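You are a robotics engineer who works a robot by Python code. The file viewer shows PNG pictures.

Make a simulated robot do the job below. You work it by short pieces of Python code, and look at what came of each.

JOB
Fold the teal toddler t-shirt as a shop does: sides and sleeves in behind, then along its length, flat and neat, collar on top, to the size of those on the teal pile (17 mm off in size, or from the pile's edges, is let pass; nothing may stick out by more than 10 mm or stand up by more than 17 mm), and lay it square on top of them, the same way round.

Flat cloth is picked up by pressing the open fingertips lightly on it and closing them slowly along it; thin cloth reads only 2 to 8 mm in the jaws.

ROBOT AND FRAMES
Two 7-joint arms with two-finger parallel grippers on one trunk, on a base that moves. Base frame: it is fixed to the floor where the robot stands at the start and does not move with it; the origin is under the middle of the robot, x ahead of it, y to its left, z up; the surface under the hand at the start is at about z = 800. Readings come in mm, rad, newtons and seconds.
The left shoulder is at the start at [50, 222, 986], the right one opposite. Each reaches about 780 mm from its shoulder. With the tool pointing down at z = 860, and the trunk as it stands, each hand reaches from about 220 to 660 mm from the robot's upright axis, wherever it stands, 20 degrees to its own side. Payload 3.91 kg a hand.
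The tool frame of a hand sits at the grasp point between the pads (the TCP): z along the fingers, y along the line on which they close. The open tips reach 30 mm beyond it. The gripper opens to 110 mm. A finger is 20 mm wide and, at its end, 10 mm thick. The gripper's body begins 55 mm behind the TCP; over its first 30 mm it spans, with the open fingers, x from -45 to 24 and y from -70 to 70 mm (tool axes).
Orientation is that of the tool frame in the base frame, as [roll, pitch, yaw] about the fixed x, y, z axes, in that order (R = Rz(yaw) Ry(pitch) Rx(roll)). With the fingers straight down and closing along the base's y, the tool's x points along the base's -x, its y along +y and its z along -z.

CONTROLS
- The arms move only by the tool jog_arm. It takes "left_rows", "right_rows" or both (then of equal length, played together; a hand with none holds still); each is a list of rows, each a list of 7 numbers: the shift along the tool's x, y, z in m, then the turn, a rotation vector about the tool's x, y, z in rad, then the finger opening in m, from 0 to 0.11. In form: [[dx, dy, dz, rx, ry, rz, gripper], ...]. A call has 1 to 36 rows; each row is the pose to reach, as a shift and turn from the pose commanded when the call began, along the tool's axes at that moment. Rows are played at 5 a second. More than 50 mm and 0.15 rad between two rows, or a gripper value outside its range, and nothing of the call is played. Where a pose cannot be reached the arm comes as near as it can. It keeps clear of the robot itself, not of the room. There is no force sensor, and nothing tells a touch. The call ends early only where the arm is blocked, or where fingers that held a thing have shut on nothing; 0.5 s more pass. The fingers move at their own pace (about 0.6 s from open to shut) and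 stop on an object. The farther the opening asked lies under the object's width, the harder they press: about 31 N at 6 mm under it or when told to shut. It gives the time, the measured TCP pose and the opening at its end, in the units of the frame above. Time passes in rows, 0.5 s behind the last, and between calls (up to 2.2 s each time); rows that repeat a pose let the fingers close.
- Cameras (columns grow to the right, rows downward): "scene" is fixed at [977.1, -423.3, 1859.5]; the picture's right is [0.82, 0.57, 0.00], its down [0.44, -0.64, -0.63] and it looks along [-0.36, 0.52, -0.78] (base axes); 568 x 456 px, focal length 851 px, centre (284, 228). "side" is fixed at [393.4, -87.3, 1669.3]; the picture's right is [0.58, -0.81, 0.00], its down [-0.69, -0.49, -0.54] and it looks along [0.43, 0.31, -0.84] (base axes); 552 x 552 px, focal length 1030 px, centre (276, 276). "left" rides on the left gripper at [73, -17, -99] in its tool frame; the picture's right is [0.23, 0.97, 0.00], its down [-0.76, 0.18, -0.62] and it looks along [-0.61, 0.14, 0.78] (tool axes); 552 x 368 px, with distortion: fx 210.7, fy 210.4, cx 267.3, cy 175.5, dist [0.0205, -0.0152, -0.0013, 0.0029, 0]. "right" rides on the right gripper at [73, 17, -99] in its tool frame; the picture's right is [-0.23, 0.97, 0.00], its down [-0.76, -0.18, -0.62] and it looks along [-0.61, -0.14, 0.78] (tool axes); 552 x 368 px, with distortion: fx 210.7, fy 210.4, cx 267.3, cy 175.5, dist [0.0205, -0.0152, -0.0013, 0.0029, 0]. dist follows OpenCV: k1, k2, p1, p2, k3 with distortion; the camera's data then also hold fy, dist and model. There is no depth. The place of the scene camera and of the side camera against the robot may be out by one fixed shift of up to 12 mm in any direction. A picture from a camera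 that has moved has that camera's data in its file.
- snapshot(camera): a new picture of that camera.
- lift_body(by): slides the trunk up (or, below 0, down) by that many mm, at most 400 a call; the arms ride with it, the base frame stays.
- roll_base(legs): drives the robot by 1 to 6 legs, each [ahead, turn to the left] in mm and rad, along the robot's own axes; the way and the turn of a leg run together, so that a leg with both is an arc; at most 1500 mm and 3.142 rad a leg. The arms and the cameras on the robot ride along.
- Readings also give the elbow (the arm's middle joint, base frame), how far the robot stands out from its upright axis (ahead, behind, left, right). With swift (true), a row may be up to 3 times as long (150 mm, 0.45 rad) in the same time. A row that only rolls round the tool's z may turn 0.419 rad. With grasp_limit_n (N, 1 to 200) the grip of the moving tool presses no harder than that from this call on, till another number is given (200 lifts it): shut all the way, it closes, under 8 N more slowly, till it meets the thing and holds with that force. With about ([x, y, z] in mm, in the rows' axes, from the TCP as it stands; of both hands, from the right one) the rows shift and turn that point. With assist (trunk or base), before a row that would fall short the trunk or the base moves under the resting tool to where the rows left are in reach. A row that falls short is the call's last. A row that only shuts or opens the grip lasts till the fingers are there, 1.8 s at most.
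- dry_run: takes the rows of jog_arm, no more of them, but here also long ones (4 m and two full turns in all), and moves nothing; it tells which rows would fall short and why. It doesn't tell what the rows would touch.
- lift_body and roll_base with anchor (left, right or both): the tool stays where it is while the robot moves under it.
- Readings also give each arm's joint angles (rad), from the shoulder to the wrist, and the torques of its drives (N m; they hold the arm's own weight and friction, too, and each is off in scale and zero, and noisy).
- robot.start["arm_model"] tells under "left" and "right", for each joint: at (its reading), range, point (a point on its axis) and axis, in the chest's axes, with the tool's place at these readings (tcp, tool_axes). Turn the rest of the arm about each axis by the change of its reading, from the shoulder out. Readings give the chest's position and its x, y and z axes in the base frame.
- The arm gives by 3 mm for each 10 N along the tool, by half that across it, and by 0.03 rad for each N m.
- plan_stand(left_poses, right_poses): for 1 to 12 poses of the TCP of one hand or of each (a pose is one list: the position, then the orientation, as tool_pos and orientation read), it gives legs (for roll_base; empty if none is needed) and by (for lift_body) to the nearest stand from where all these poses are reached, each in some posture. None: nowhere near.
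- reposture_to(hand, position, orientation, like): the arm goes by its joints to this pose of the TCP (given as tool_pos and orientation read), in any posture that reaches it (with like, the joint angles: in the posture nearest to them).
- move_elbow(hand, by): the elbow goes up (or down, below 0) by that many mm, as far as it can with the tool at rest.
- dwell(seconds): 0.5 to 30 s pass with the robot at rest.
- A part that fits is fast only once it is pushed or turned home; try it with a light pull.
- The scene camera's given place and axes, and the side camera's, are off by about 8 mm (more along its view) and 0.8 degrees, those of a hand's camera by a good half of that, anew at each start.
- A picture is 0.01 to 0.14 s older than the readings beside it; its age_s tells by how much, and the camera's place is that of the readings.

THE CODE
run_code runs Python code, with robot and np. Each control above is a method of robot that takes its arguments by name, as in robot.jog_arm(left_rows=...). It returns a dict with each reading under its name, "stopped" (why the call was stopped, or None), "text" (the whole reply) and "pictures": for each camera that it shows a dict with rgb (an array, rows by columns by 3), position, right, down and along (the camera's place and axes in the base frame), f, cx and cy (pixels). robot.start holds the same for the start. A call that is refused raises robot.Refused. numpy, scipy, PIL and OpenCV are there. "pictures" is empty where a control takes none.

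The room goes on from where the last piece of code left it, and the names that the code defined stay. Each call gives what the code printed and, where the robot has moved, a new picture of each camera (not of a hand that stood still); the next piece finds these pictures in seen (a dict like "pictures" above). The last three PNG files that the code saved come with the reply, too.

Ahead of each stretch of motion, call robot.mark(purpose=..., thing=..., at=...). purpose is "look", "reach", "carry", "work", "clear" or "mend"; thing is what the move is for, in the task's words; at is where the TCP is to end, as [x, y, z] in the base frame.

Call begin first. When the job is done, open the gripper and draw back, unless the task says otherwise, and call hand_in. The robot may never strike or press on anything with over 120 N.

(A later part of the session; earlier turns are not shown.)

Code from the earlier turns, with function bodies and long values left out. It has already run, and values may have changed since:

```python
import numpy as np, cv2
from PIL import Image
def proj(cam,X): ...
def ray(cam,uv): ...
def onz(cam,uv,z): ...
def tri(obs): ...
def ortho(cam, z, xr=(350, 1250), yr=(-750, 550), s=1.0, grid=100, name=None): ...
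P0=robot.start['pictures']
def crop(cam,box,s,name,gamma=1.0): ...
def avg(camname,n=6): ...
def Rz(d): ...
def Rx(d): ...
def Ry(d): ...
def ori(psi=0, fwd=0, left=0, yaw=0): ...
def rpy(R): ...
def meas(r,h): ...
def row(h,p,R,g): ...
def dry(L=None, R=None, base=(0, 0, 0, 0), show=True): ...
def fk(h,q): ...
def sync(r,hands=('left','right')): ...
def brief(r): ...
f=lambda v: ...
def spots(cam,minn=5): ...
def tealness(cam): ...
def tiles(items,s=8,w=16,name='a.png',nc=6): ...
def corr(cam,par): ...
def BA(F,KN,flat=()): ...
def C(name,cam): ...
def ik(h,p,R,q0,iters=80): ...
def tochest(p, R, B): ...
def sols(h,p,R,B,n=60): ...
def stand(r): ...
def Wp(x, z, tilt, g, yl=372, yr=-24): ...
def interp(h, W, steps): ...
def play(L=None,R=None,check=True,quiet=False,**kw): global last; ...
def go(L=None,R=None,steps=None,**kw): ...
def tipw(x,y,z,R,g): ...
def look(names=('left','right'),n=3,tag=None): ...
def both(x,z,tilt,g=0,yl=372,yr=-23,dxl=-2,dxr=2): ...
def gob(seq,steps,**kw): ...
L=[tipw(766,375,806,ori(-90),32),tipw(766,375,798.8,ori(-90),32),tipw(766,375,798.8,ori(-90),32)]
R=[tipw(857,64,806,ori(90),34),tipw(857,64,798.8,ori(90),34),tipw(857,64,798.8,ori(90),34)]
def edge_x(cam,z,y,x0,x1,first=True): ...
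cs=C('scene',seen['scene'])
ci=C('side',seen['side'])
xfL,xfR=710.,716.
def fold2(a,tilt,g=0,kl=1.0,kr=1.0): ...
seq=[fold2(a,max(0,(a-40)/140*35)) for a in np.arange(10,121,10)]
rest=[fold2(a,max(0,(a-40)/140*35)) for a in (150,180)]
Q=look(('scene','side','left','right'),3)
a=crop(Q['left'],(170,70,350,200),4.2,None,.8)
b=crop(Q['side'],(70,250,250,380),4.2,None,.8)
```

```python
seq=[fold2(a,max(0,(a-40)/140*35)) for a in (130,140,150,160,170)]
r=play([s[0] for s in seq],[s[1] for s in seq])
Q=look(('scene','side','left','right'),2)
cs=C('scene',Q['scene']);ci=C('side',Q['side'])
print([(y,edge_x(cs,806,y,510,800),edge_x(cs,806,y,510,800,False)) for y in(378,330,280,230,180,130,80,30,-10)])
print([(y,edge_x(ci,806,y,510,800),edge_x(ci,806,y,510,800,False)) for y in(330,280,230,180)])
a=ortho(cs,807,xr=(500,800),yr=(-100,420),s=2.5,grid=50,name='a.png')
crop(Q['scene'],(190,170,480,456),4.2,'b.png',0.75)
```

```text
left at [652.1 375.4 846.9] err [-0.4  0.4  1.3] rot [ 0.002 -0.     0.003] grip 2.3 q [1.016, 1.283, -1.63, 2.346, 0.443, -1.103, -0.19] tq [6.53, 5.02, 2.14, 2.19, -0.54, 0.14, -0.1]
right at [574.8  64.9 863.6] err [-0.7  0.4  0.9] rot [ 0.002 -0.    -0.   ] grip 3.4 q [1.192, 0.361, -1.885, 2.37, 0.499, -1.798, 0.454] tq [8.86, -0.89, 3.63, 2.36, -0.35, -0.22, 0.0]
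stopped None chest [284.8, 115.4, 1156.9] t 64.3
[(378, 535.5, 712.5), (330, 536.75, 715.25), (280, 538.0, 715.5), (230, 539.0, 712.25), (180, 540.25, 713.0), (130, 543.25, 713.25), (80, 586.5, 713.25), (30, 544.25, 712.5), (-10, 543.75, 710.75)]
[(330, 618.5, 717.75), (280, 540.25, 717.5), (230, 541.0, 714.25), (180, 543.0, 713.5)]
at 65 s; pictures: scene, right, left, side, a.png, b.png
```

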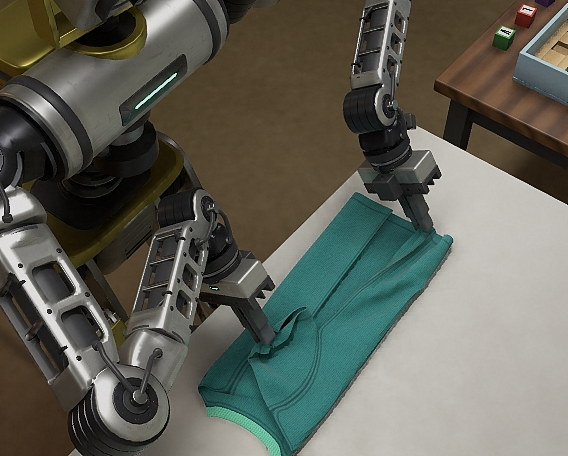

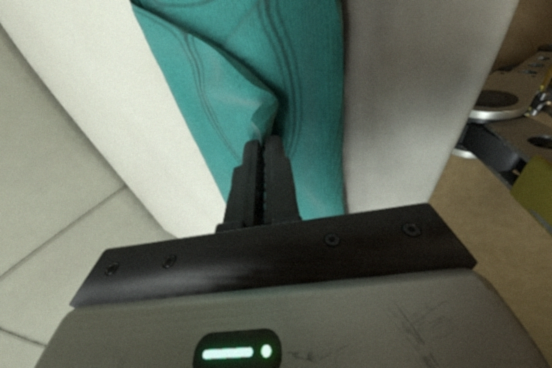

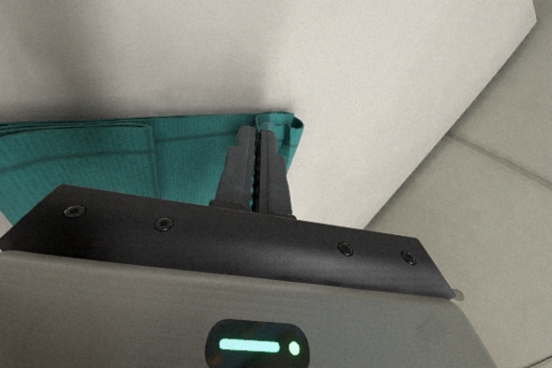

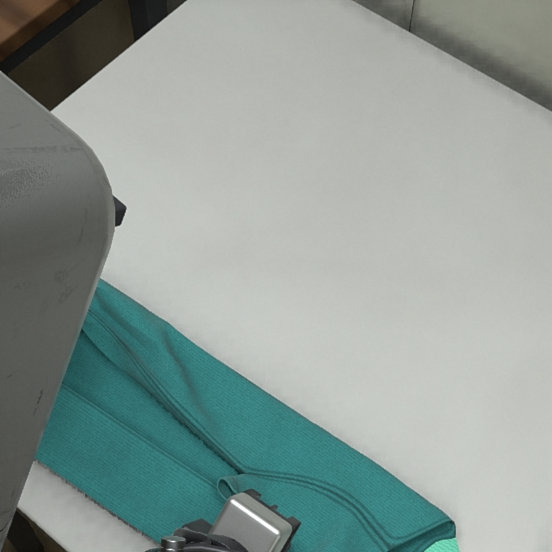

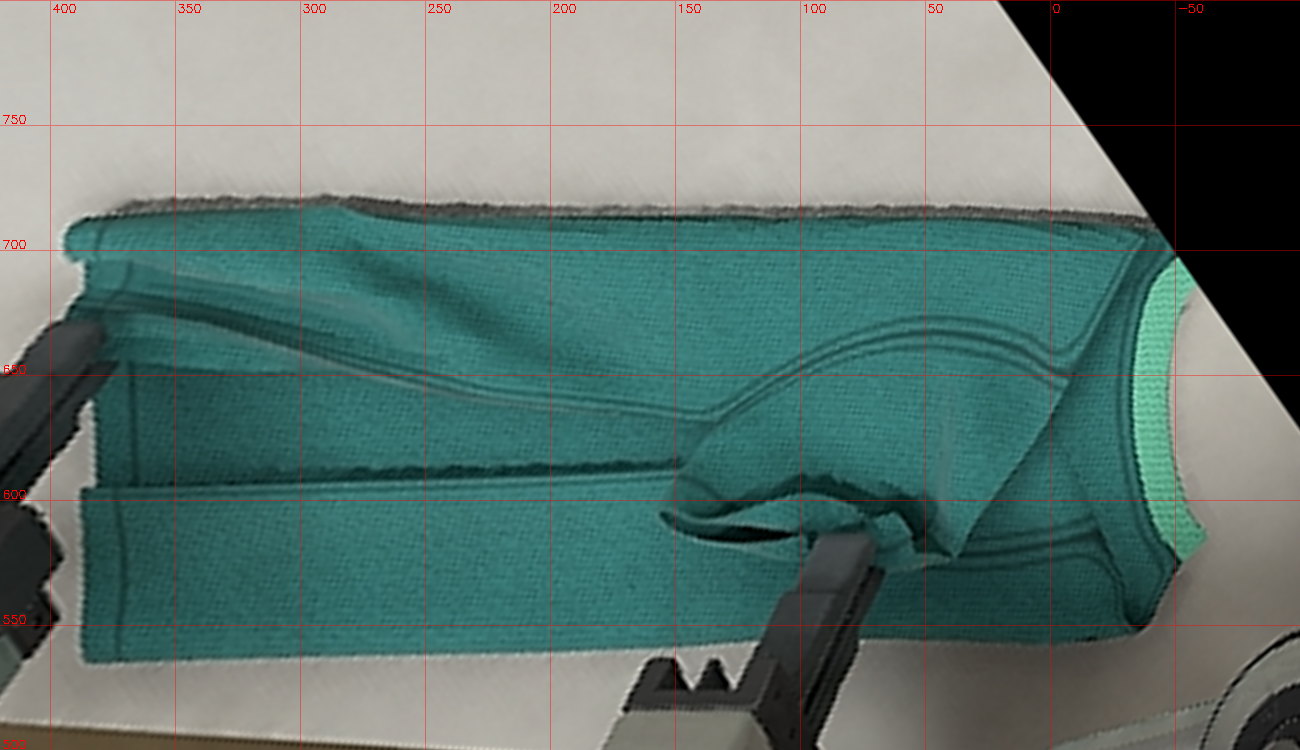

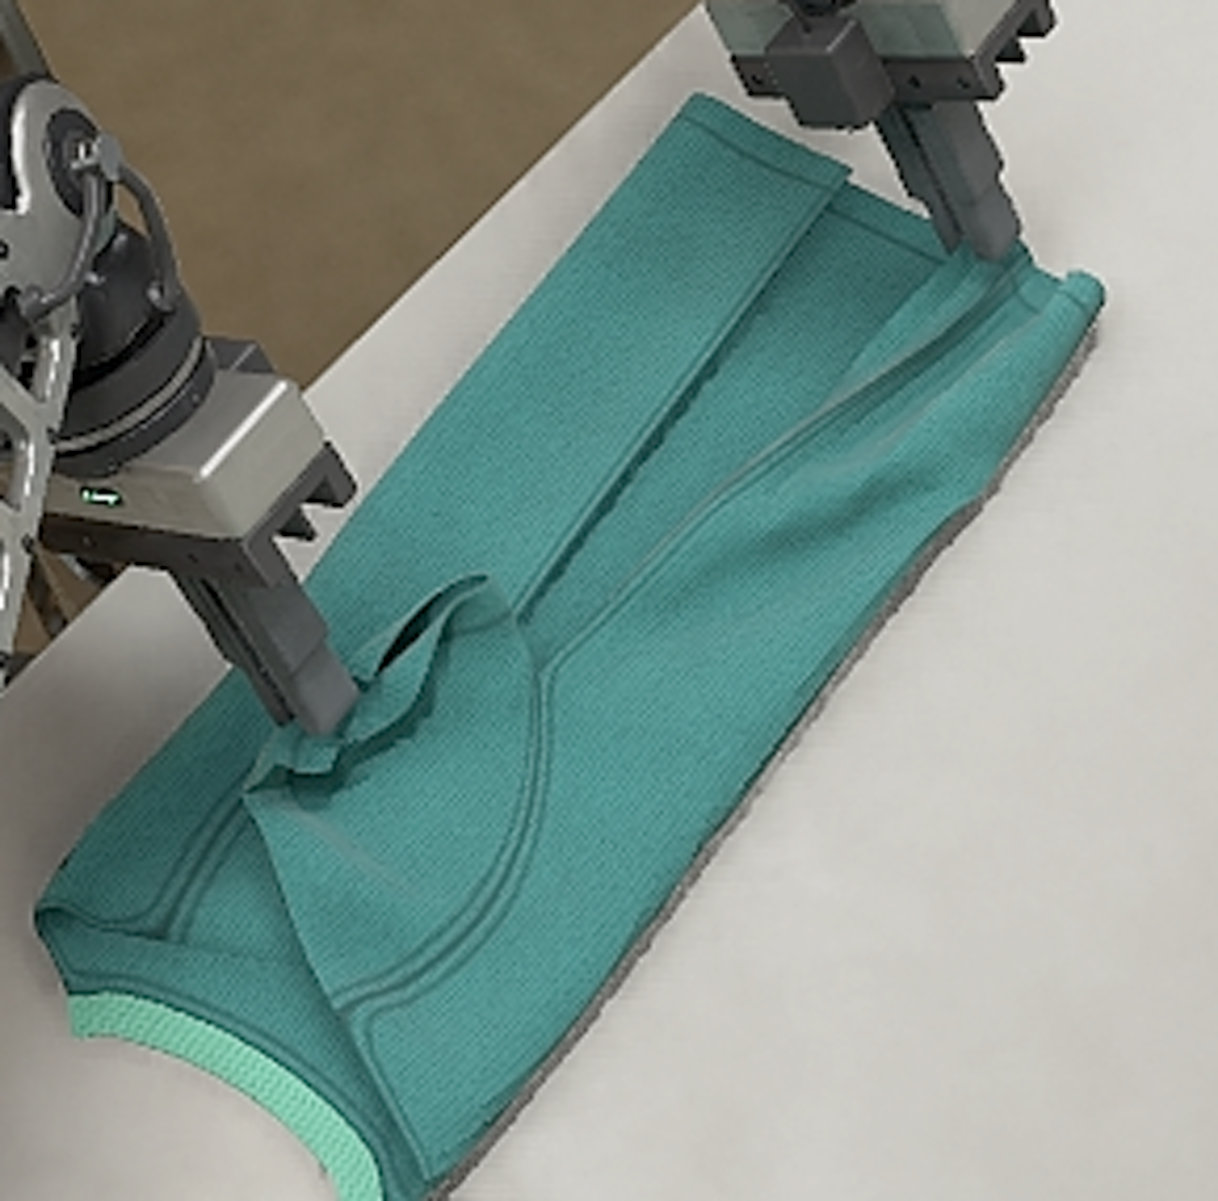

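```python
def T2(xl,zl,xr,zr,tilt,g): return (tipw(xl,375,zl,ori(-90,fwd=tilt),g),tipw(xr,64.5,zr,ori(90,fwd=tilt),g))
seq=[T2(667.5,817,597,828,32,0),T2(667,815,601,820,32,0),T2(666,818,600,823,30,16),T2(664,822,598,826,26,32),T2(663,824,597,827,22,46),T2(663,824,597,827,22,46)]
r=play([s[0] for s in seq],[s[1] for s in seq])
Q=look(('scene','left','right'),2)
crop(Q['scene'],(190,170,480,456),4.2,'b.png',0.75)
a=crop(Q['left'],(170,70,350,200),4.2,None,.8);b=crop(Q['right'],(170,70,350,200),4.2,None,.8)
Image.fromarray(np.hstack([a,b])).save('a.png')
```

```text
left at [651.2 374.9 852.8] err [-0.6 -0.1  1. ] rot [-0.002  0.001  0.003] grip 46.0 q [1.162, 1.251, -1.649, 2.292, 0.785, -1.159, -0.34] tq [6.7, 4.09, 2.48, 1.88, -0.51, 0.19, -0.04]
right at [585.2  65.2 855.9] err [-0.6  0.7  1.1] rot [ 0.  0. -0.] grip 46.4 q [1.222, 0.417, -1.794, 2.29, 0.73, -1.649, 0.342] tq [9.19, -0.28, 3.29, 1.95, -0.45, -0.11, -0.03]
stopped None chest [284.8, 115.4, 1156.1] t 69.4
at 69 s; pictures: scene, right, left, side, b.png, a.png
```

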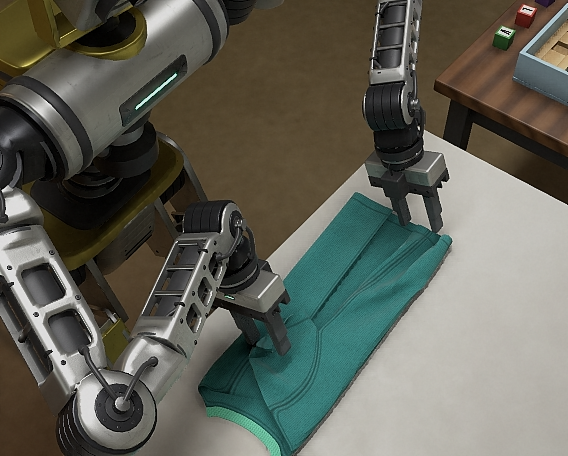

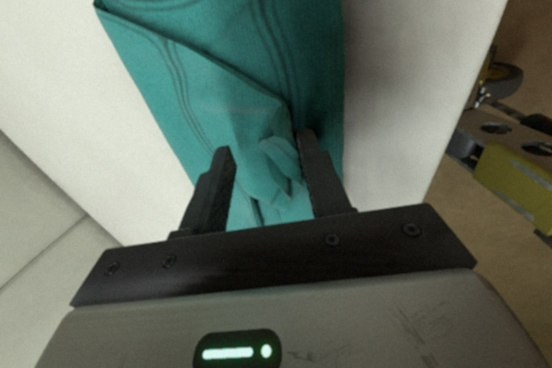

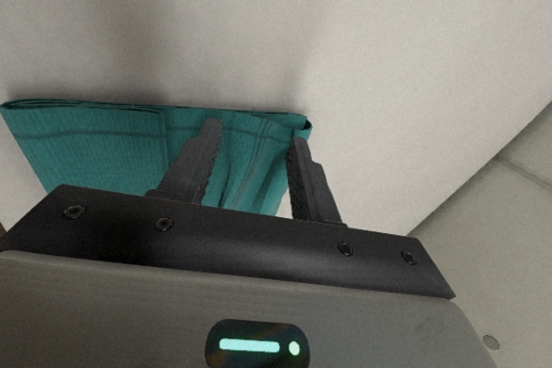

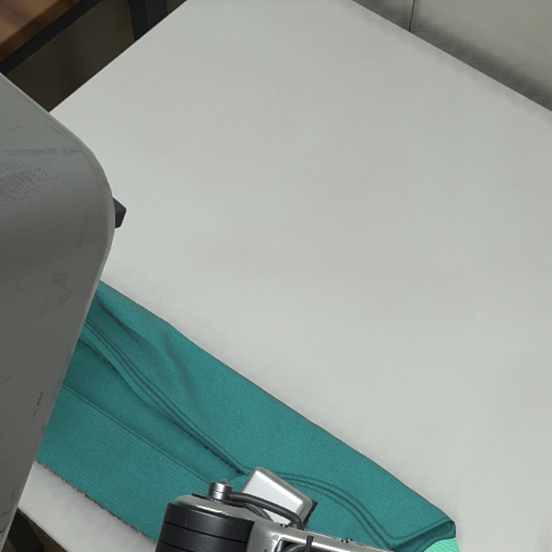

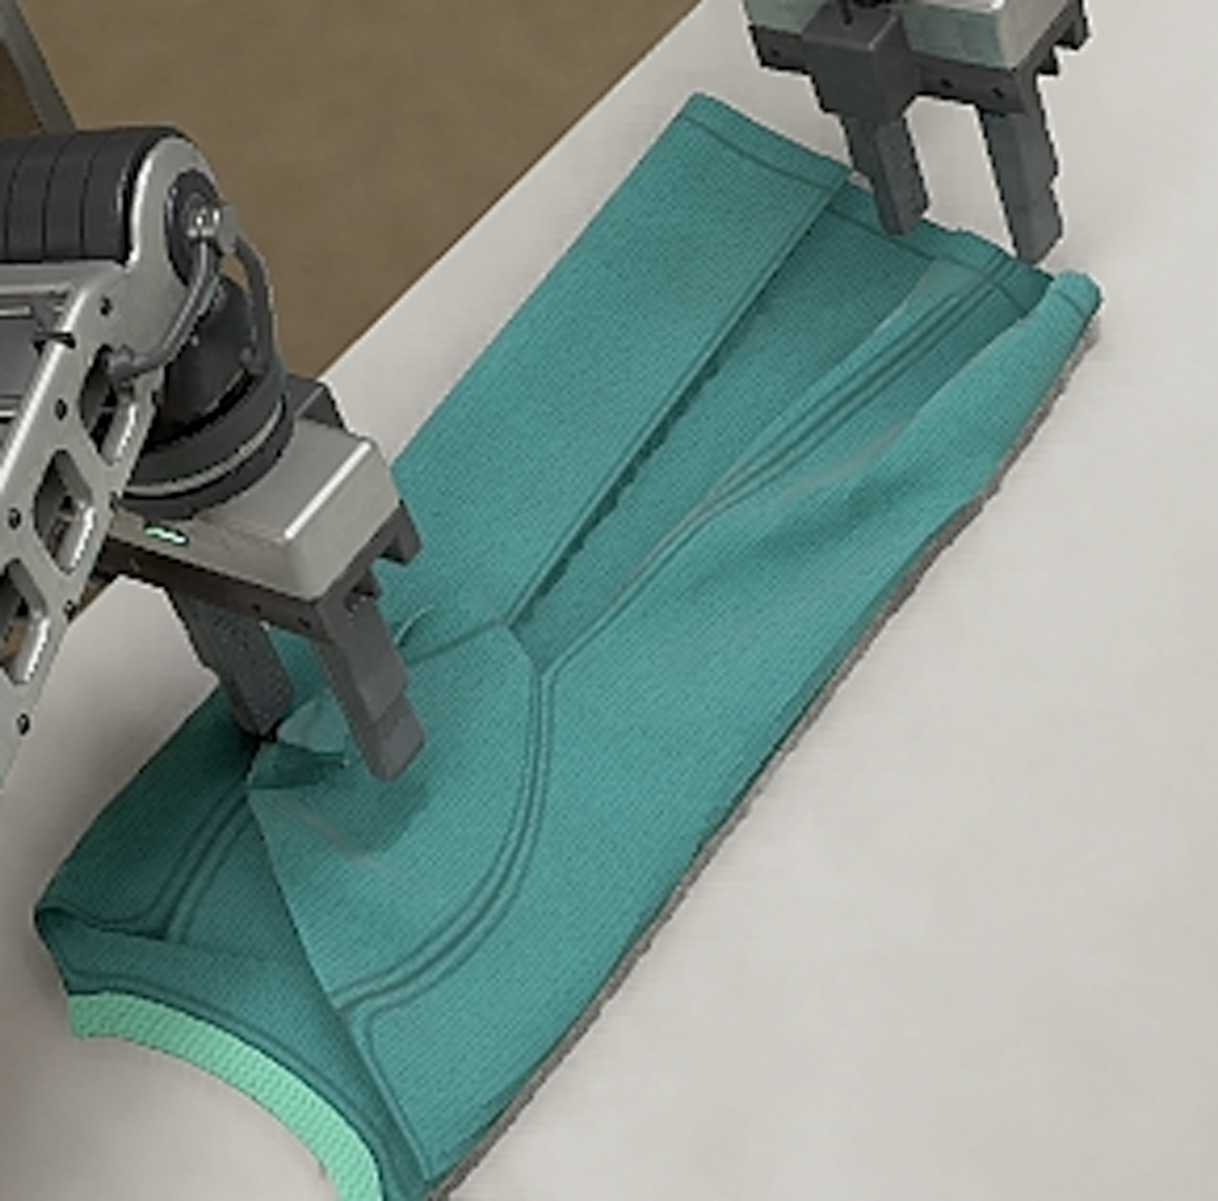

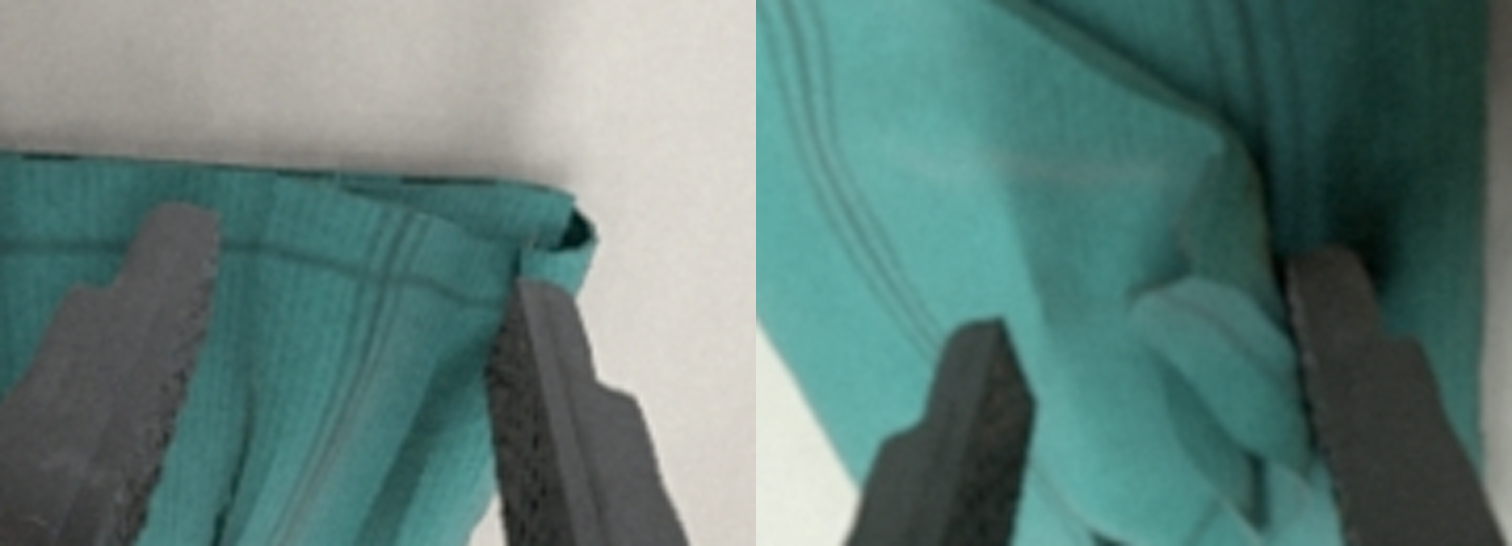

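```python
cl=C('left',Q['left']);cs=C('scene',Q['scene']);cr=C('right',Q['right'])
f=lambda u,v,x0,y0,s=4.2:np.array([x0+(u+.5)/s-.5,y0+(v+.5)/s-.5])
for n,a,b in(('seam hem',(408,211),(1010,252)),('seam stitch',(388,280),(990,285)),('roll',(580,246),(1085,278)),('flap1 corner',None,None)):
    if a: print(n,tri([(cl,f(*a,170,70)),(cs,f(*b,190,170))]))
for n,a,b in(('tail tip',(1135-756,298),(345,765)),('shoulder bend',(1225-756,135),(248,788))):
    print(n,tri([(cr,f(*a,170,70)),(cs,f(*b,190,170))]))
a=ortho(cl,808,xr=(520,740),yr=(290,410),s=5,grid=20); b=ortho(cs,808,xr=(520,740),yr=(290,410),s=5,grid=20)
Image.fromarray(np.hstack([a,b])).save('a.png')
crop(Q['left'],(210,95,330,165),11,'b.png',0.6)
```

```text
seam hem (array([674.96146841, 383.93867989, 811.51063368]), [array([-1. ,  0.4]), array([ 0.5, -0. ])])
seam stitch (array([675.89484293, 368.49383005, 808.47682885]), [array([-1.2,  0.5]), array([ 0.6, -0. ])])
roll (array([705.85487567, 382.84008801, 820.15541278]), [array([-1.4,  0.6]), array([ 0.7, -0.2])])
tail tip (array([602.91762001,  61.46767159, 820.15616266]), [array([-0.1, -0.9]), array([ 0.2, -0.4])])
shoulder bend (array([581.58817765,  35.70694668, 818.70274832]), [array([-0. ,  0.4]), array([-0.1,  0.2])])
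at 69 s; pictures: a.png, b.png
```

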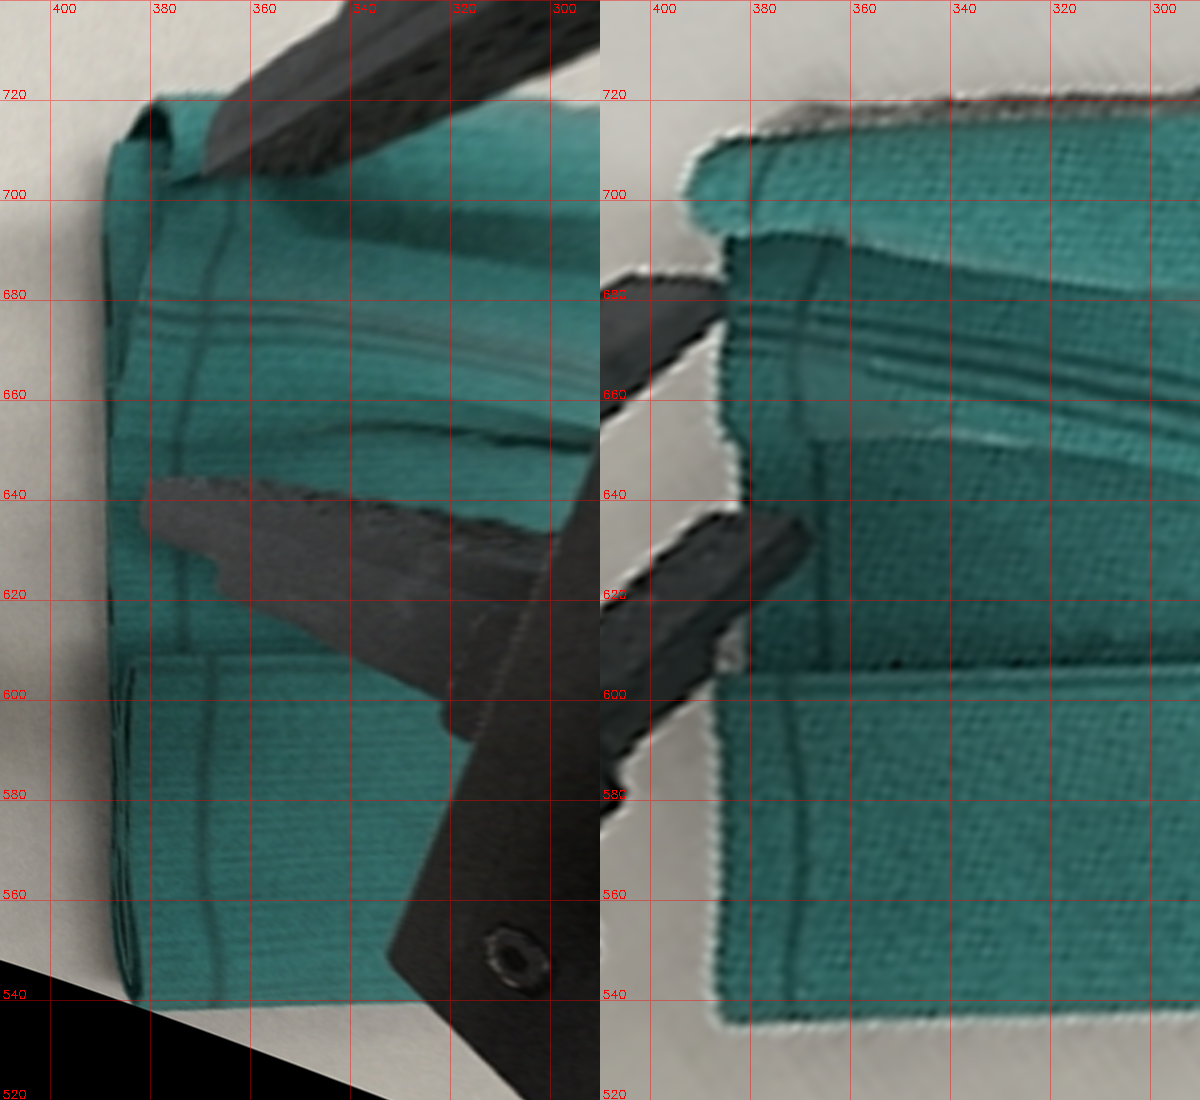

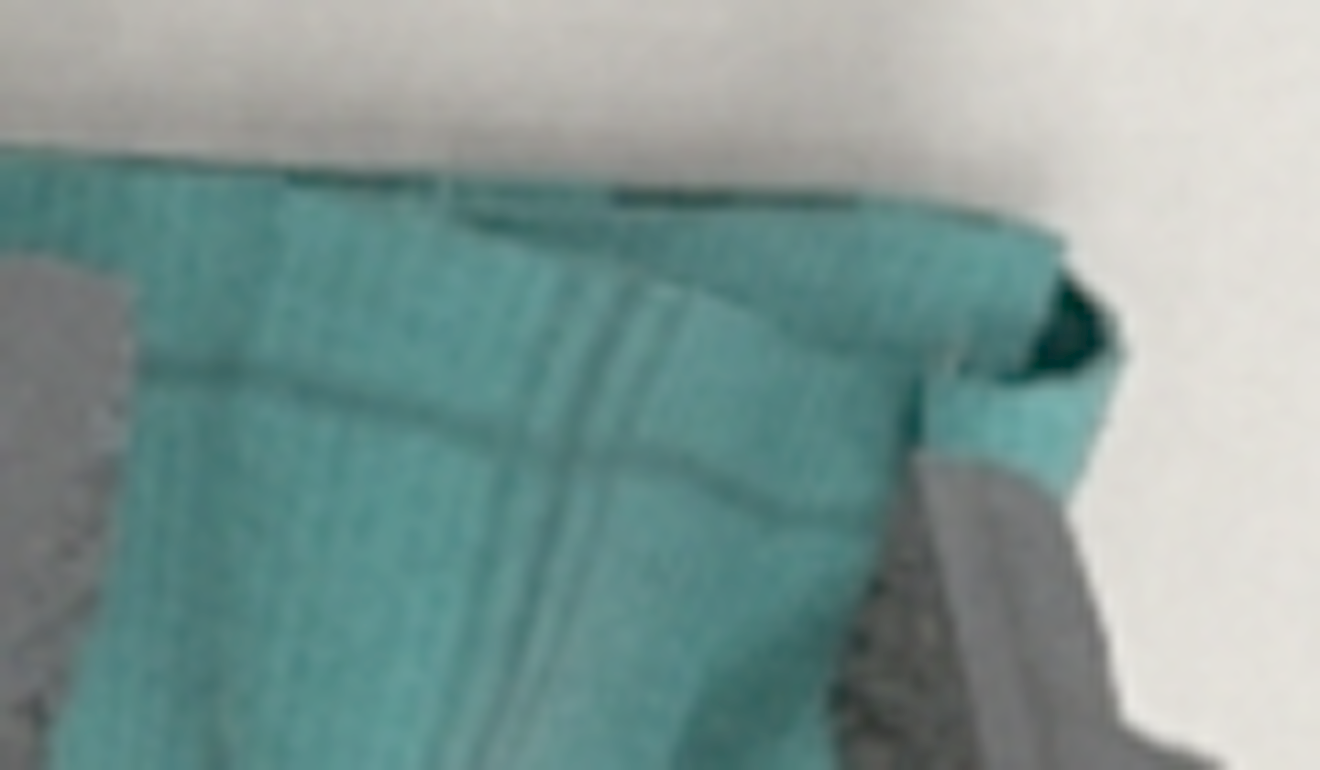

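```python
robot.mark(purpose='mend',thing='teal toddler t-shirt: smooth the doubled sleeve tip and the pleat at the hem corner',at=[668,368,837])
L=[tipw(672,372,826,ori(-90,fwd=10),24),tipw(683,368,820,ori(-90),0),tipw(684,368,806.3,ori(-90),0),tipw(684,368,806.3,ori(-90),0),tipw(668,368,806.3,ori(-90),0)]
R=[tipw(592,62,824,ori(90,fwd=10),54),tipw(586,60,818,ori(90,fwd=-3),60),tipw(565,60,817,ori(90,fwd=-3),60),tipw(545,60,817.5,ori(90,fwd=-3),60),tipw(520,60,819,ori(90,fwd=-3),60)]
r=go(L,R,[2,2,2,1,3])
Q=look(('scene','left','right'),2)
crop(Q['scene'],(190,170,480,456),4.2,'b.png',0.75)
a=crop(Q['left'],(170,70,350,200),4.2,None,.7);b=crop(Q['right'],(150,70,330,200),4.2,None,.8)
Image.fromarray(np.hstack([a,b])).save('a.png')
```

```text
left at [667.4 367.8 837.1] err [-0.6 -0.2  0.8] rot [ 0.002 -0.004  0.001] grip 0.0 q [1.225, 1.052, -1.602, 1.974, 1.274, -1.335, -0.607] tq [9.25, 3.28, 2.56, 1.08, -0.08, 0.01, 0.02]
right at [521.1  60.3 850.3] err [-0.5  0.3  1.3] rot [-0.    -0.002 -0.   ] grip 60.4 q [1.155, 0.463, -1.677, 2.271, 1.148, -1.58, 0.25] tq [9.02, -1.06, 3.61, 1.88, 0.09, 0.03, -0.04]
stopped None chest [284.9, 115.3, 1156.1] t 71.9
at 72 s; pictures: scene, right, left, side, b.png, a.png
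```

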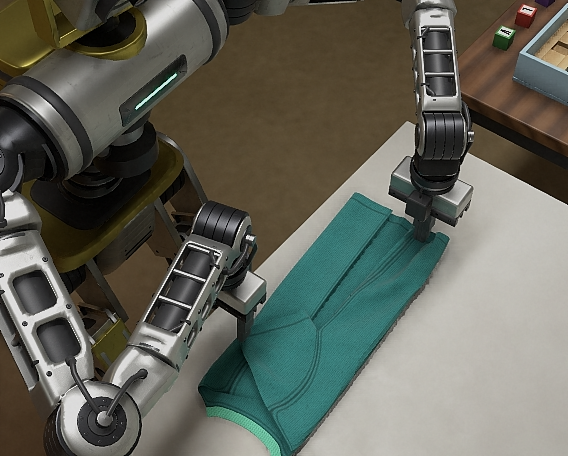

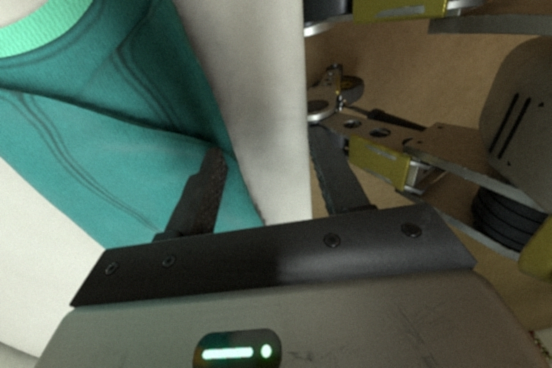

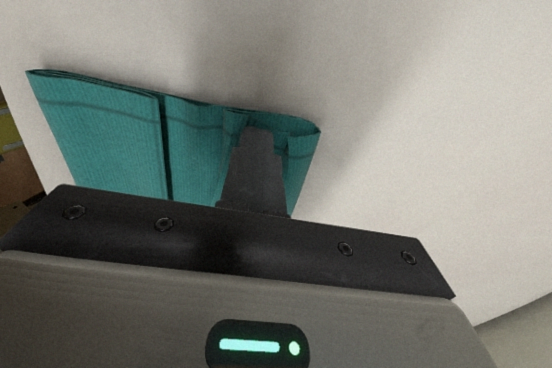

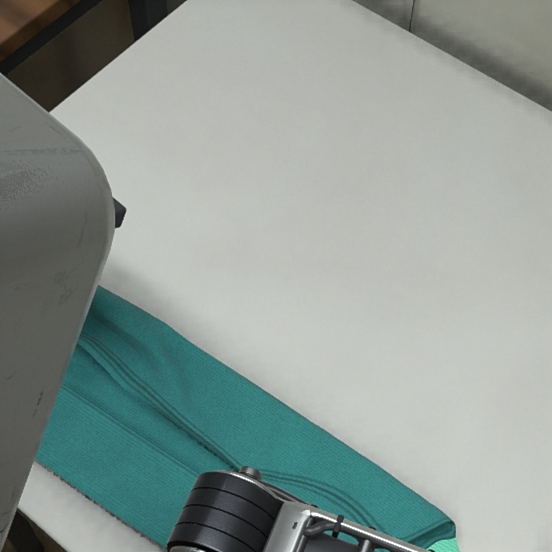

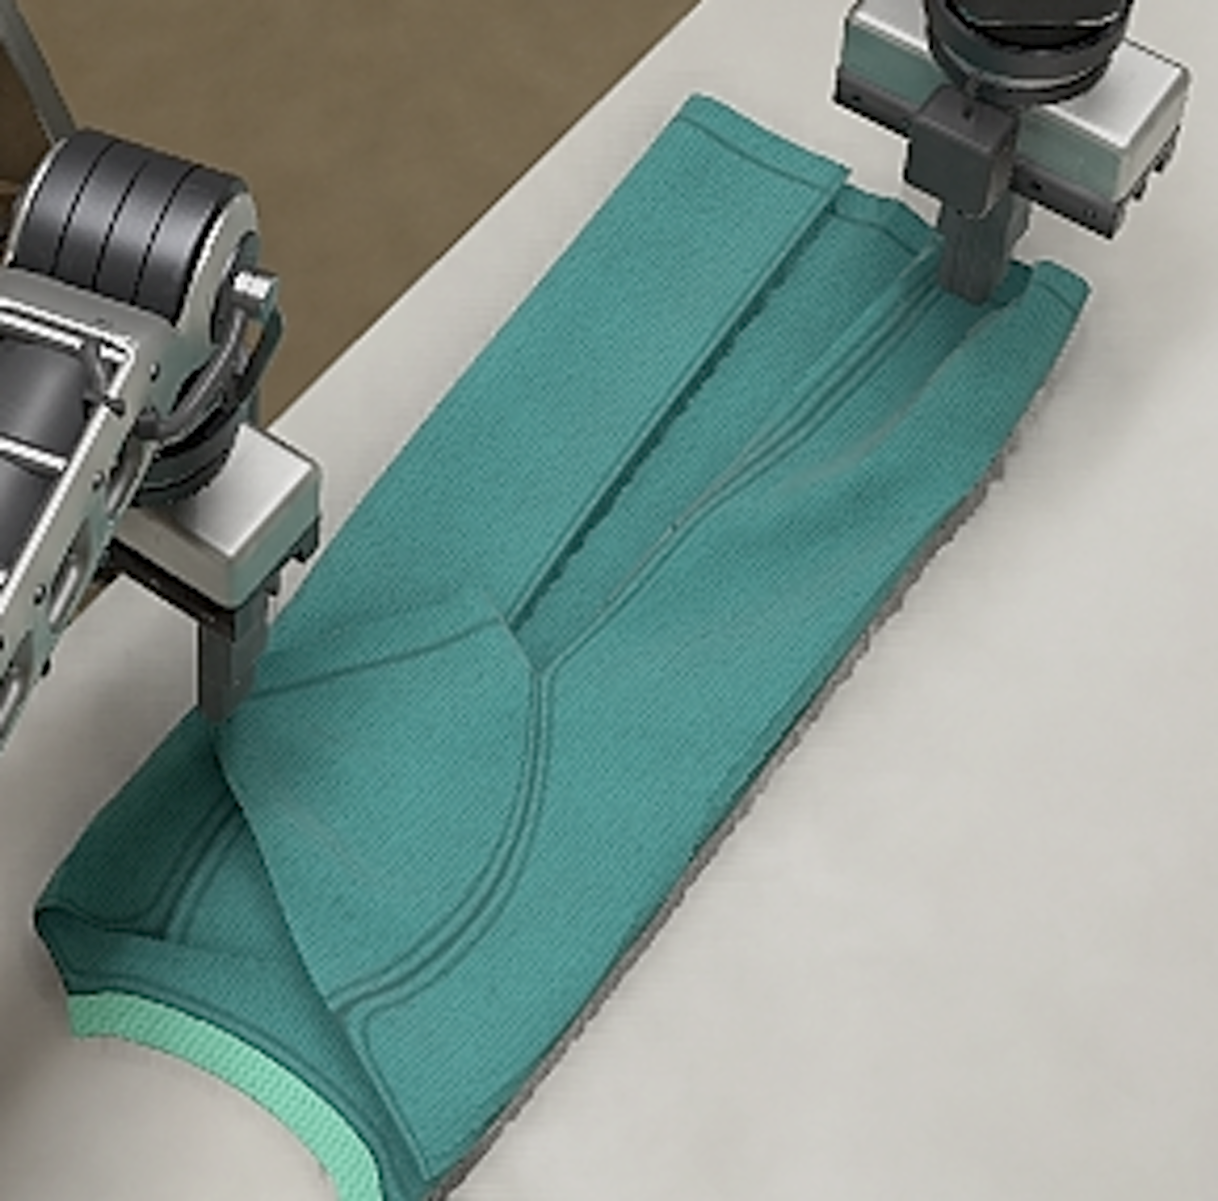

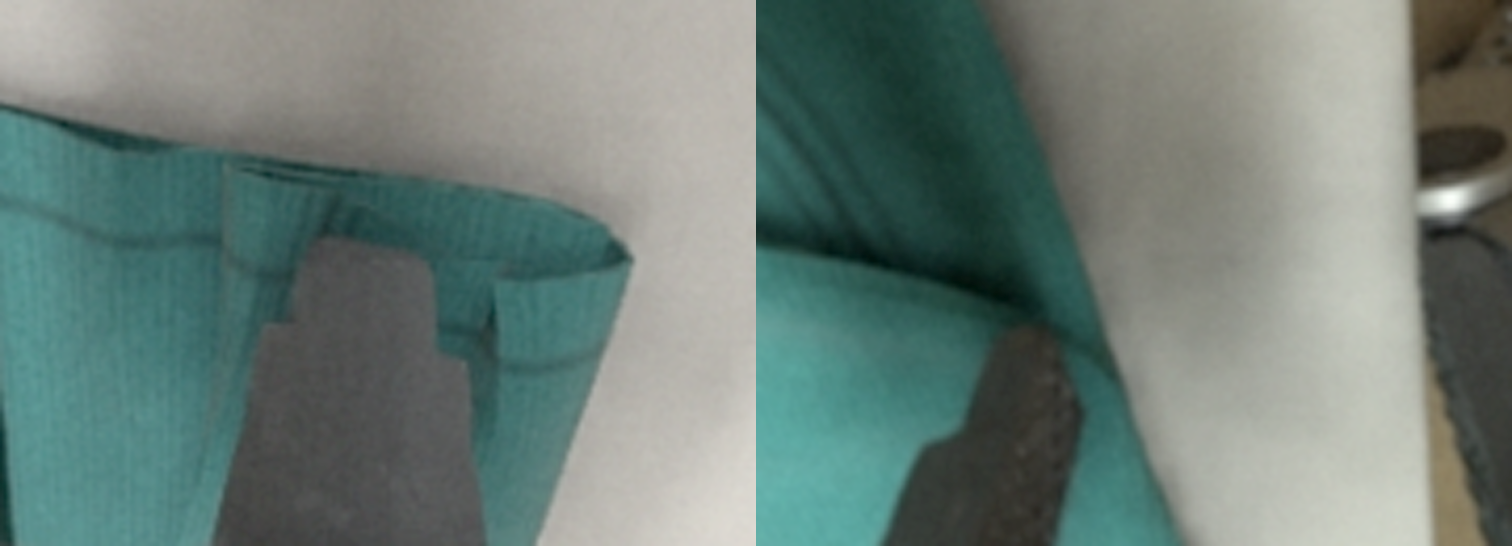

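```python
robot.mark(purpose='reach',thing='teal toddler t-shirt, both hem corners',at=[692,353,890])
L=[tipw(669,368,835,ori(-95),10),tipw(682,362,865,ori(-140),40),tipw(692,355,865,ori(-180),50),tipw(692,353,860,ori(-180),50)]
R=[tipw(524,66,850,ori(84),58),tipw(545,170,880,ori(45),54),tipw(552,300,878,ori(8),50),tipw(553,353,860,ori(0),50)]
r=go(L,R,[2,5,5,3])
Q=look(('scene','side','left','right'),3)
cs=C('scene',Q['scene']);ci=C('side',Q['side'])
print([(y,edge_x(cs,806,y,510,800),edge_x(cs,806,y,510,800,False)) for y in(378,330,280,230,180,130,80,30,-10)])
a=ortho(cs,807,xr=(500,760),yr=(-100,420),s=2.5,grid=50);b=ortho(ci,807,xr=(500,760),yr=(-100,420),s=2.5,grid=50)
Image.fromarray(np.vstack([a,b])).save('a.png')
a=ortho(C('left',Q['left']),807,xr=(510,740),yr=(250,420),s=4,grid=20);b=ortho(C('right',Q['right']),807,xr=(510,740),yr=(250,420),s=4,grid=20)
Image.fromarray(np.hstack([a,b])).save('b.png')
```

```text
DRY: right hand would fall short: row 13, 14, 15 (row 13: joint 2 at its end (1 is at the shoulder); short by 5.0 mm and 0.017 rad; no clear posture reaches the last pose from here; it does with the tool turned by [0.262, 0.0, 0.0] rad about the base axes; with assist the robot looks for a place from which the rows are in reach)
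Traceback (most recent call last):
  File "code36", line 5, in <module>
    r=go(L,R,[2,5,5,3])
  File "code16", line 32, in go
    return play(interp('left',L,steps) if L else None,interp('right',R,steps) if R else None,**kw)
  File "code16", line 21, in play
    if 'short' in d['text'] and any('fall short' in k for k in d): print('DRY:',d['text']); raise RuntimeError('dry run fails')
                                                                                            ^^^^^^^^^^^^^^^^^^^^^^^^^^^^^^^^^^^
RuntimeError: dry run fails
at 72 s; pictures: scene, side
```

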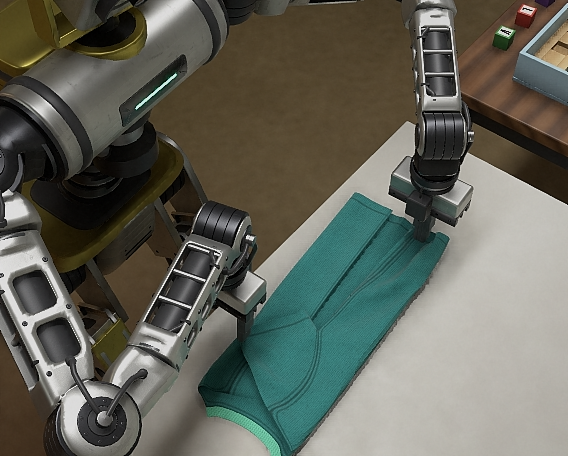

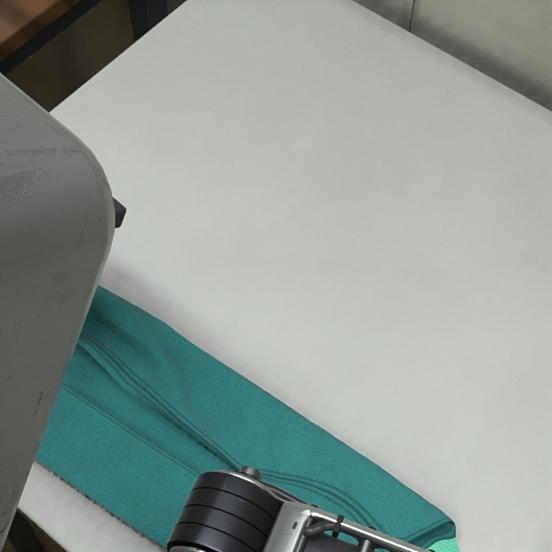

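```python
crop(Q['right'],(280,0,552,280),3.6,'a.png',0.6)
crop(P0['right'],(0,0,276,150),4,'b.png',0.5)
c0=C('right',P0['right'])
print('table right leg foot',onz(c0,[(171,53),(174,60)],0).round())
print('table left leg foot',onz(C('left',P0['left']),(309,84),0).round(),onz(c0,(410,10),0).round())
print('table edge',onz(c0,[(0,110),(100,87),(300,51)],800).round())
# knees and hips from two base positions in the scene camera
cs=C('scene',P0['scene'])
def twobase(uv1,b1,uv2,b2):
    c1=dict(cs);c1['position']=cs['position']-[b1,115.4,0];c2=dict(cs);c2['position']=cs['position']-[b2,115.4,0]
    return tri([(c1,np.array(uv1,float)),(c2,np.array(uv2,float))])
print('pelvis front left',twobase((137,135),189.3,(208,176),331))
print('left thigh plate top outer',twobase((172,204),189.3,(234,238),331))
print('belly vent',twobase((108,209),189.3,(172,249),331))
```

```text
table right leg foot [[ 483. -556.    0.]
 [ 513. -556.    0.]]
table left leg foot [554. 538.   0.] [567. 536.   0.]
table edge [[ 445. -572.  800.]
 [ 454. -362.  800.]
 [ 477.  -30.  800.]]
pelvis front left (array([ 51.61373728,  92.80040283, 910.6769994 ]), [array([-0.5,  0.8]), array([ 0.5, -0.9])])
left thigh plate top outer (array([ 24.71481633, 169.25851791, 655.81315052]), [array([ 0.3, -0.6]), array([-0.3,  0.6])])
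belly vent (array([  3.68621702,  40.68885954, 750.19830939]), [array([-0.4,  0.6]), array([ 0.4, -0.6])])
at 72 s; pictures: a.png, b.png
```

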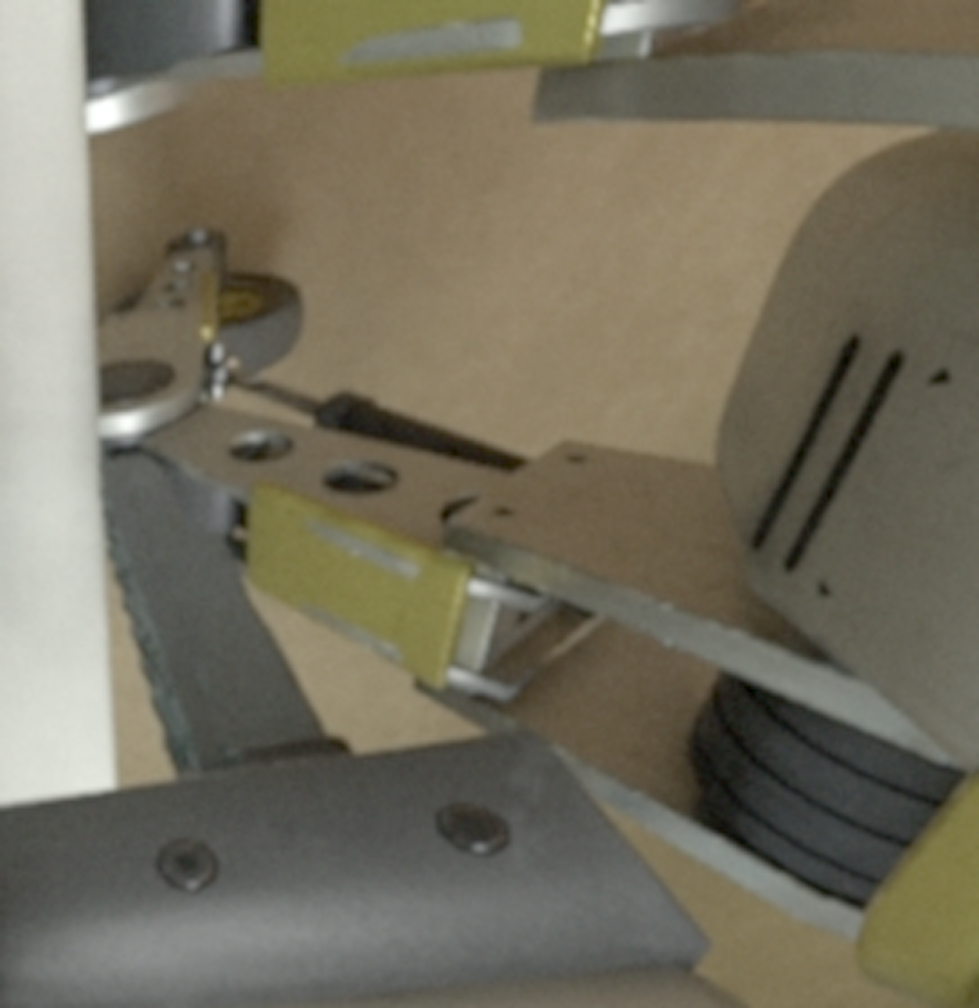

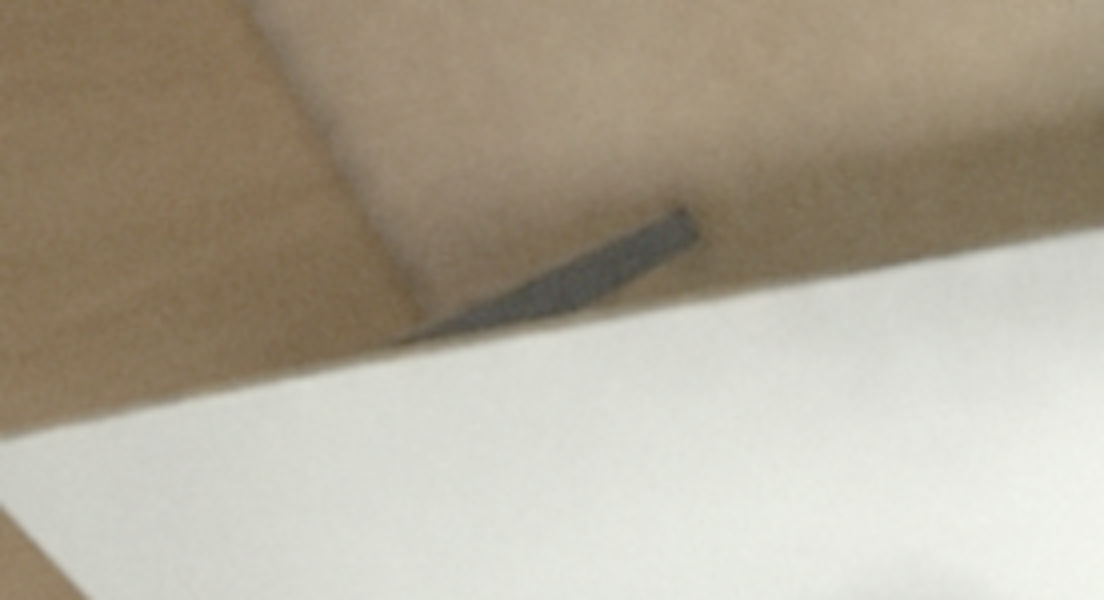

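```python
PA=15.5; U=np.array([-np.sin(np.radians(PA)),np.cos(np.radians(PA)),0]); Vv=np.array([U[1],-U[0],0]); PF=np.array([760.,-358,0])
def pilew(s,w,z,psi,tilt,g=0):
    p=PF+s*U+w*Vv; return tipw(p[0],p[1],z,ori(psi,left=tilt,yaw=PA),g)
def margin(h,w,B):
    p,R=tochest(w[0],w[1],B); wr=p-190*R[:,2]; sg=1 if h=='left' else -1
    d=np.linalg.norm(wr-[50,222*sg,0]); return min(572-d,d-250,wr[1]*sg+172)
path=[(245,1040,25),(190,1000,28),(110,940,30),(50,895,32),(18,873,33),(-20,885,30)]
for arr in('LF','RF'):
    best=[]
    for bx in range(240,361,20):
        for by in range(-380,-120,20):
            for hd in range(-35,31,5):
                for cz in(1156,):
                    Bq=(bx,by,hd,cz); kn=np.array([bx,by])+(Rz(hd)@[235,-195,0])[:2]
                    if kn[1]<-530: continue
                    m=min(min(margin('left',pilew(s,68 if arr=='LF' else -68,z,0,t),Bq),margin('right',pilew(s,-68 if arr=='LF' else 68,z,0,t),Bq)) for s,z,t in path)
                    best.append((round(m),Bq))
    best.sort(reverse=True); print(arr,best[:14])
for hd in(-16,-12,-8,0,8,12,16,20):
    Bq=(285,115.4,hd,1156)
    print(hd,'LF start',round(margin('left',tipw(692,353,800,ori(0),0),Bq)),round(margin('right',tipw(553,353,800,ori(0),0),Bq)),
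      'apex',round(margin('left',tipw(695,170,950,ori(0),0),Bq)),round(margin('right',tipw(556,170,950,ori(0),0),Bq)),
      'end',round(margin('left',tipw(698,11,822,ori(0,left=22),0),Bq)),round(margin('right',tipw(560,11,822,ori(0,left=22),0),Bq)),
      'sweep',round(margin('left',tipw(698,-65,822,ori(0),0),Bq)))
```

```text
LF [(28, (360, -200, -35, 1156)), (28, (360, -220, -30, 1156)), (23, (360, -240, -25, 1156)), (19, (360, -260, -20, 1156)), (16, (360, -180, -35, 1156)), (16, (360, -240, -30, 1156)), (16, (340, -200, -35, 1156)), (15, (340, -220, -30, 1156)), (14, (360, -280, -15, 1156)), (12, (360, -200, -30, 1156)), (11, (360, -220, -35, 1156)), (10, (340, -240, -25, 1156)), (8, (360, -220, -25, 1156)), (6, (340, -240, -30, 1156))]
RF [(15, (360, -200, -20, 1156)), (15, (360, -240, -15, 1156)), (13, (360, -280, -10, 1156)), (12, (340, -240, -15, 1156)), (9, (340, -280, -10, 1156)), (7, (320, -240, -15, 1156)), (7, (320, -300, -5, 1156)), (6, (340, -200, -20, 1156)), (6, (320, -280, -10, 1156)), (5, (360, -180, -25, 1156)), (5, (340, -300, -5, 1156)), (5, (320, -260, -10, 1156)), (4, (360, -300, -5, 1156)), (3, (300, -300, -5, 1156))]
-16 LF start 80 -130 apex 84 45 end 64 69 sweep 72
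-12 LF start 92 -116 apex 100 62 end 50 54 sweep 58
-8 LF start 105 -101 apex 116 80 end 36 40 sweep 44
0 LF start 132 -66 apex 147 104 end -15 12 sweep -8
8 LF start 160 -26 apex 144 79 end -70 -15 sweep -64
12 LF start 145 -5 apex 129 65 end -97 -27 sweep -90
16 LF start 130 17 apex 111 52 end -121 -39 sweep -115
20 LF start 115 40 apex 83 38 end -145 -50 sweep -139
at 72 s; pictures: none, as the robot has not moved
```

```python
c0=np.array([284.9,115.4,0])
def pre(x,y,z,psi,g,a=16):
    p=c0+Rz(-a)@(np.array([x,y,0.])-c0); return tipw(p[0],p[1],z,ori(psi-a),g)
eL=pre(692,353,872,-180,50); eR=pre(553,353,872,0,50)
L=[tipw(669,368,835,ori(-95),10),tipw(715,310,872,ori(-145),40),eL]
R=[tipw(524,66,850,ori(84),58),tipw(570,160,878,ori(35),54),eR]
robot.mark(purpose='reach',thing='teal toddler t-shirt, both hem corners',at=[692,353,902])
r=go(L,R,[2,7,7])
r=robot.roll_base(legs=[[0,float(np.radians(16))]]); brief(r); last=r; sync(r)
Q=look(('scene','side','left','right'),3)
cs=C('scene',Q['scene']);ci=C('side',Q['side'])
print([(y,edge_x(cs,806,y,510,800),edge_x(cs,806,y,510,800,False)) for y in(378,330,280,230,180,130,80,30,-10)])
a=ortho(cs,807,xr=(500,760),yr=(-100,420),s=2.5,grid=50);b=ortho(ci,807,xr=(500,760),yr=(-100,420),s=2.5,grid=50)
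Image.fromarray(np.vstack([a,b])).save('a.png')
a=ortho(C('left',Q['left']),807,xr=(510,740),yr=(250,420),s=4,grid=20);b=ortho(C('right',Q['right']),807,xr=(510,740),yr=(250,420),s=4,grid=20)
Image.fromarray(np.hstack([a,b])).save('b.png')
```

```text
left at [741.4 232.1 902.9] err [-0.3  0.5  0.9] rot [ 0.005 -0.002  0.002] grip 49.0 q [1.438, 0.565, -1.6, 1.663, 1.447, -1.485, -2.309] tq [14.02, 0.69, 3.28, 0.67, -0.07, 0.02, 0.04]
right at [607.5 270.3 902.5] err [-0.6  0.4  0.5] rot [-0.005  0.002 -0.   ] grip 51.3 q [1.197, -0.251, -1.44, 1.412, 1.176, -1.73, 1.883] tq [11.22, -4.2, 4.69, 1.67, -0.1, 0.05, -0.06]
stopped None chest [284.8, 115.5, 1156.8] t 75.4
{'stopped': None, 'clock': 76.8, 'left_tool_pos': [693.6, 348.7, 903.1], 'left_orientation': [-3.138, 0.0, -0.004], 'left_grip_width': 49.0, 'left_joint angles': [1.436, 0.565, -1.599, 1.665, 1.445, -1.484, -2.306], 'left_joint torques': [13.83, -0.27, 3.16, 0.0, -0.07, -0.17, 0.02], 'left_elbow': [487.0, 549.0, 1121.0], 'right_tool_pos': [553.9, 350.6, 902.6], 'right_orientation': [-3.138, 0.002, 3.136], 'right_grip_width': 51.3, 'right_joint angles': [1.197, -0.25, -1.44, 1.415, 1.175, -1.728, 1.881], 'right_joint torques': [10.64, -3.41, 4.8, 1.95, 0.01, -0.05, 0.03], 'right_elbow': [622.0, 73.0, 1056.0], 'trunk travel left (down, up)': [-399.0, 84.0], 'robot x, y, heading': [286.3, 114.8, 0.266], 'stands out': [560.0, 290.0, 420.0, 290.0], 'chest position': [284.6, 115.3, 1156.8]}
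[(378, 540.75, 717.75), (330, 548.5, 718.0), (280, 560.25, 714.5), (230, 577.0, 712.0), (180, 568.25, 712.75), (130, 543.0, 712.75), (80, 543.5, 712.75), (30, 543.5, 712.0), (-10, 543.5, 710.5)]
at 77 s; pictures: scene, right, left, side, a.png, b.png
```

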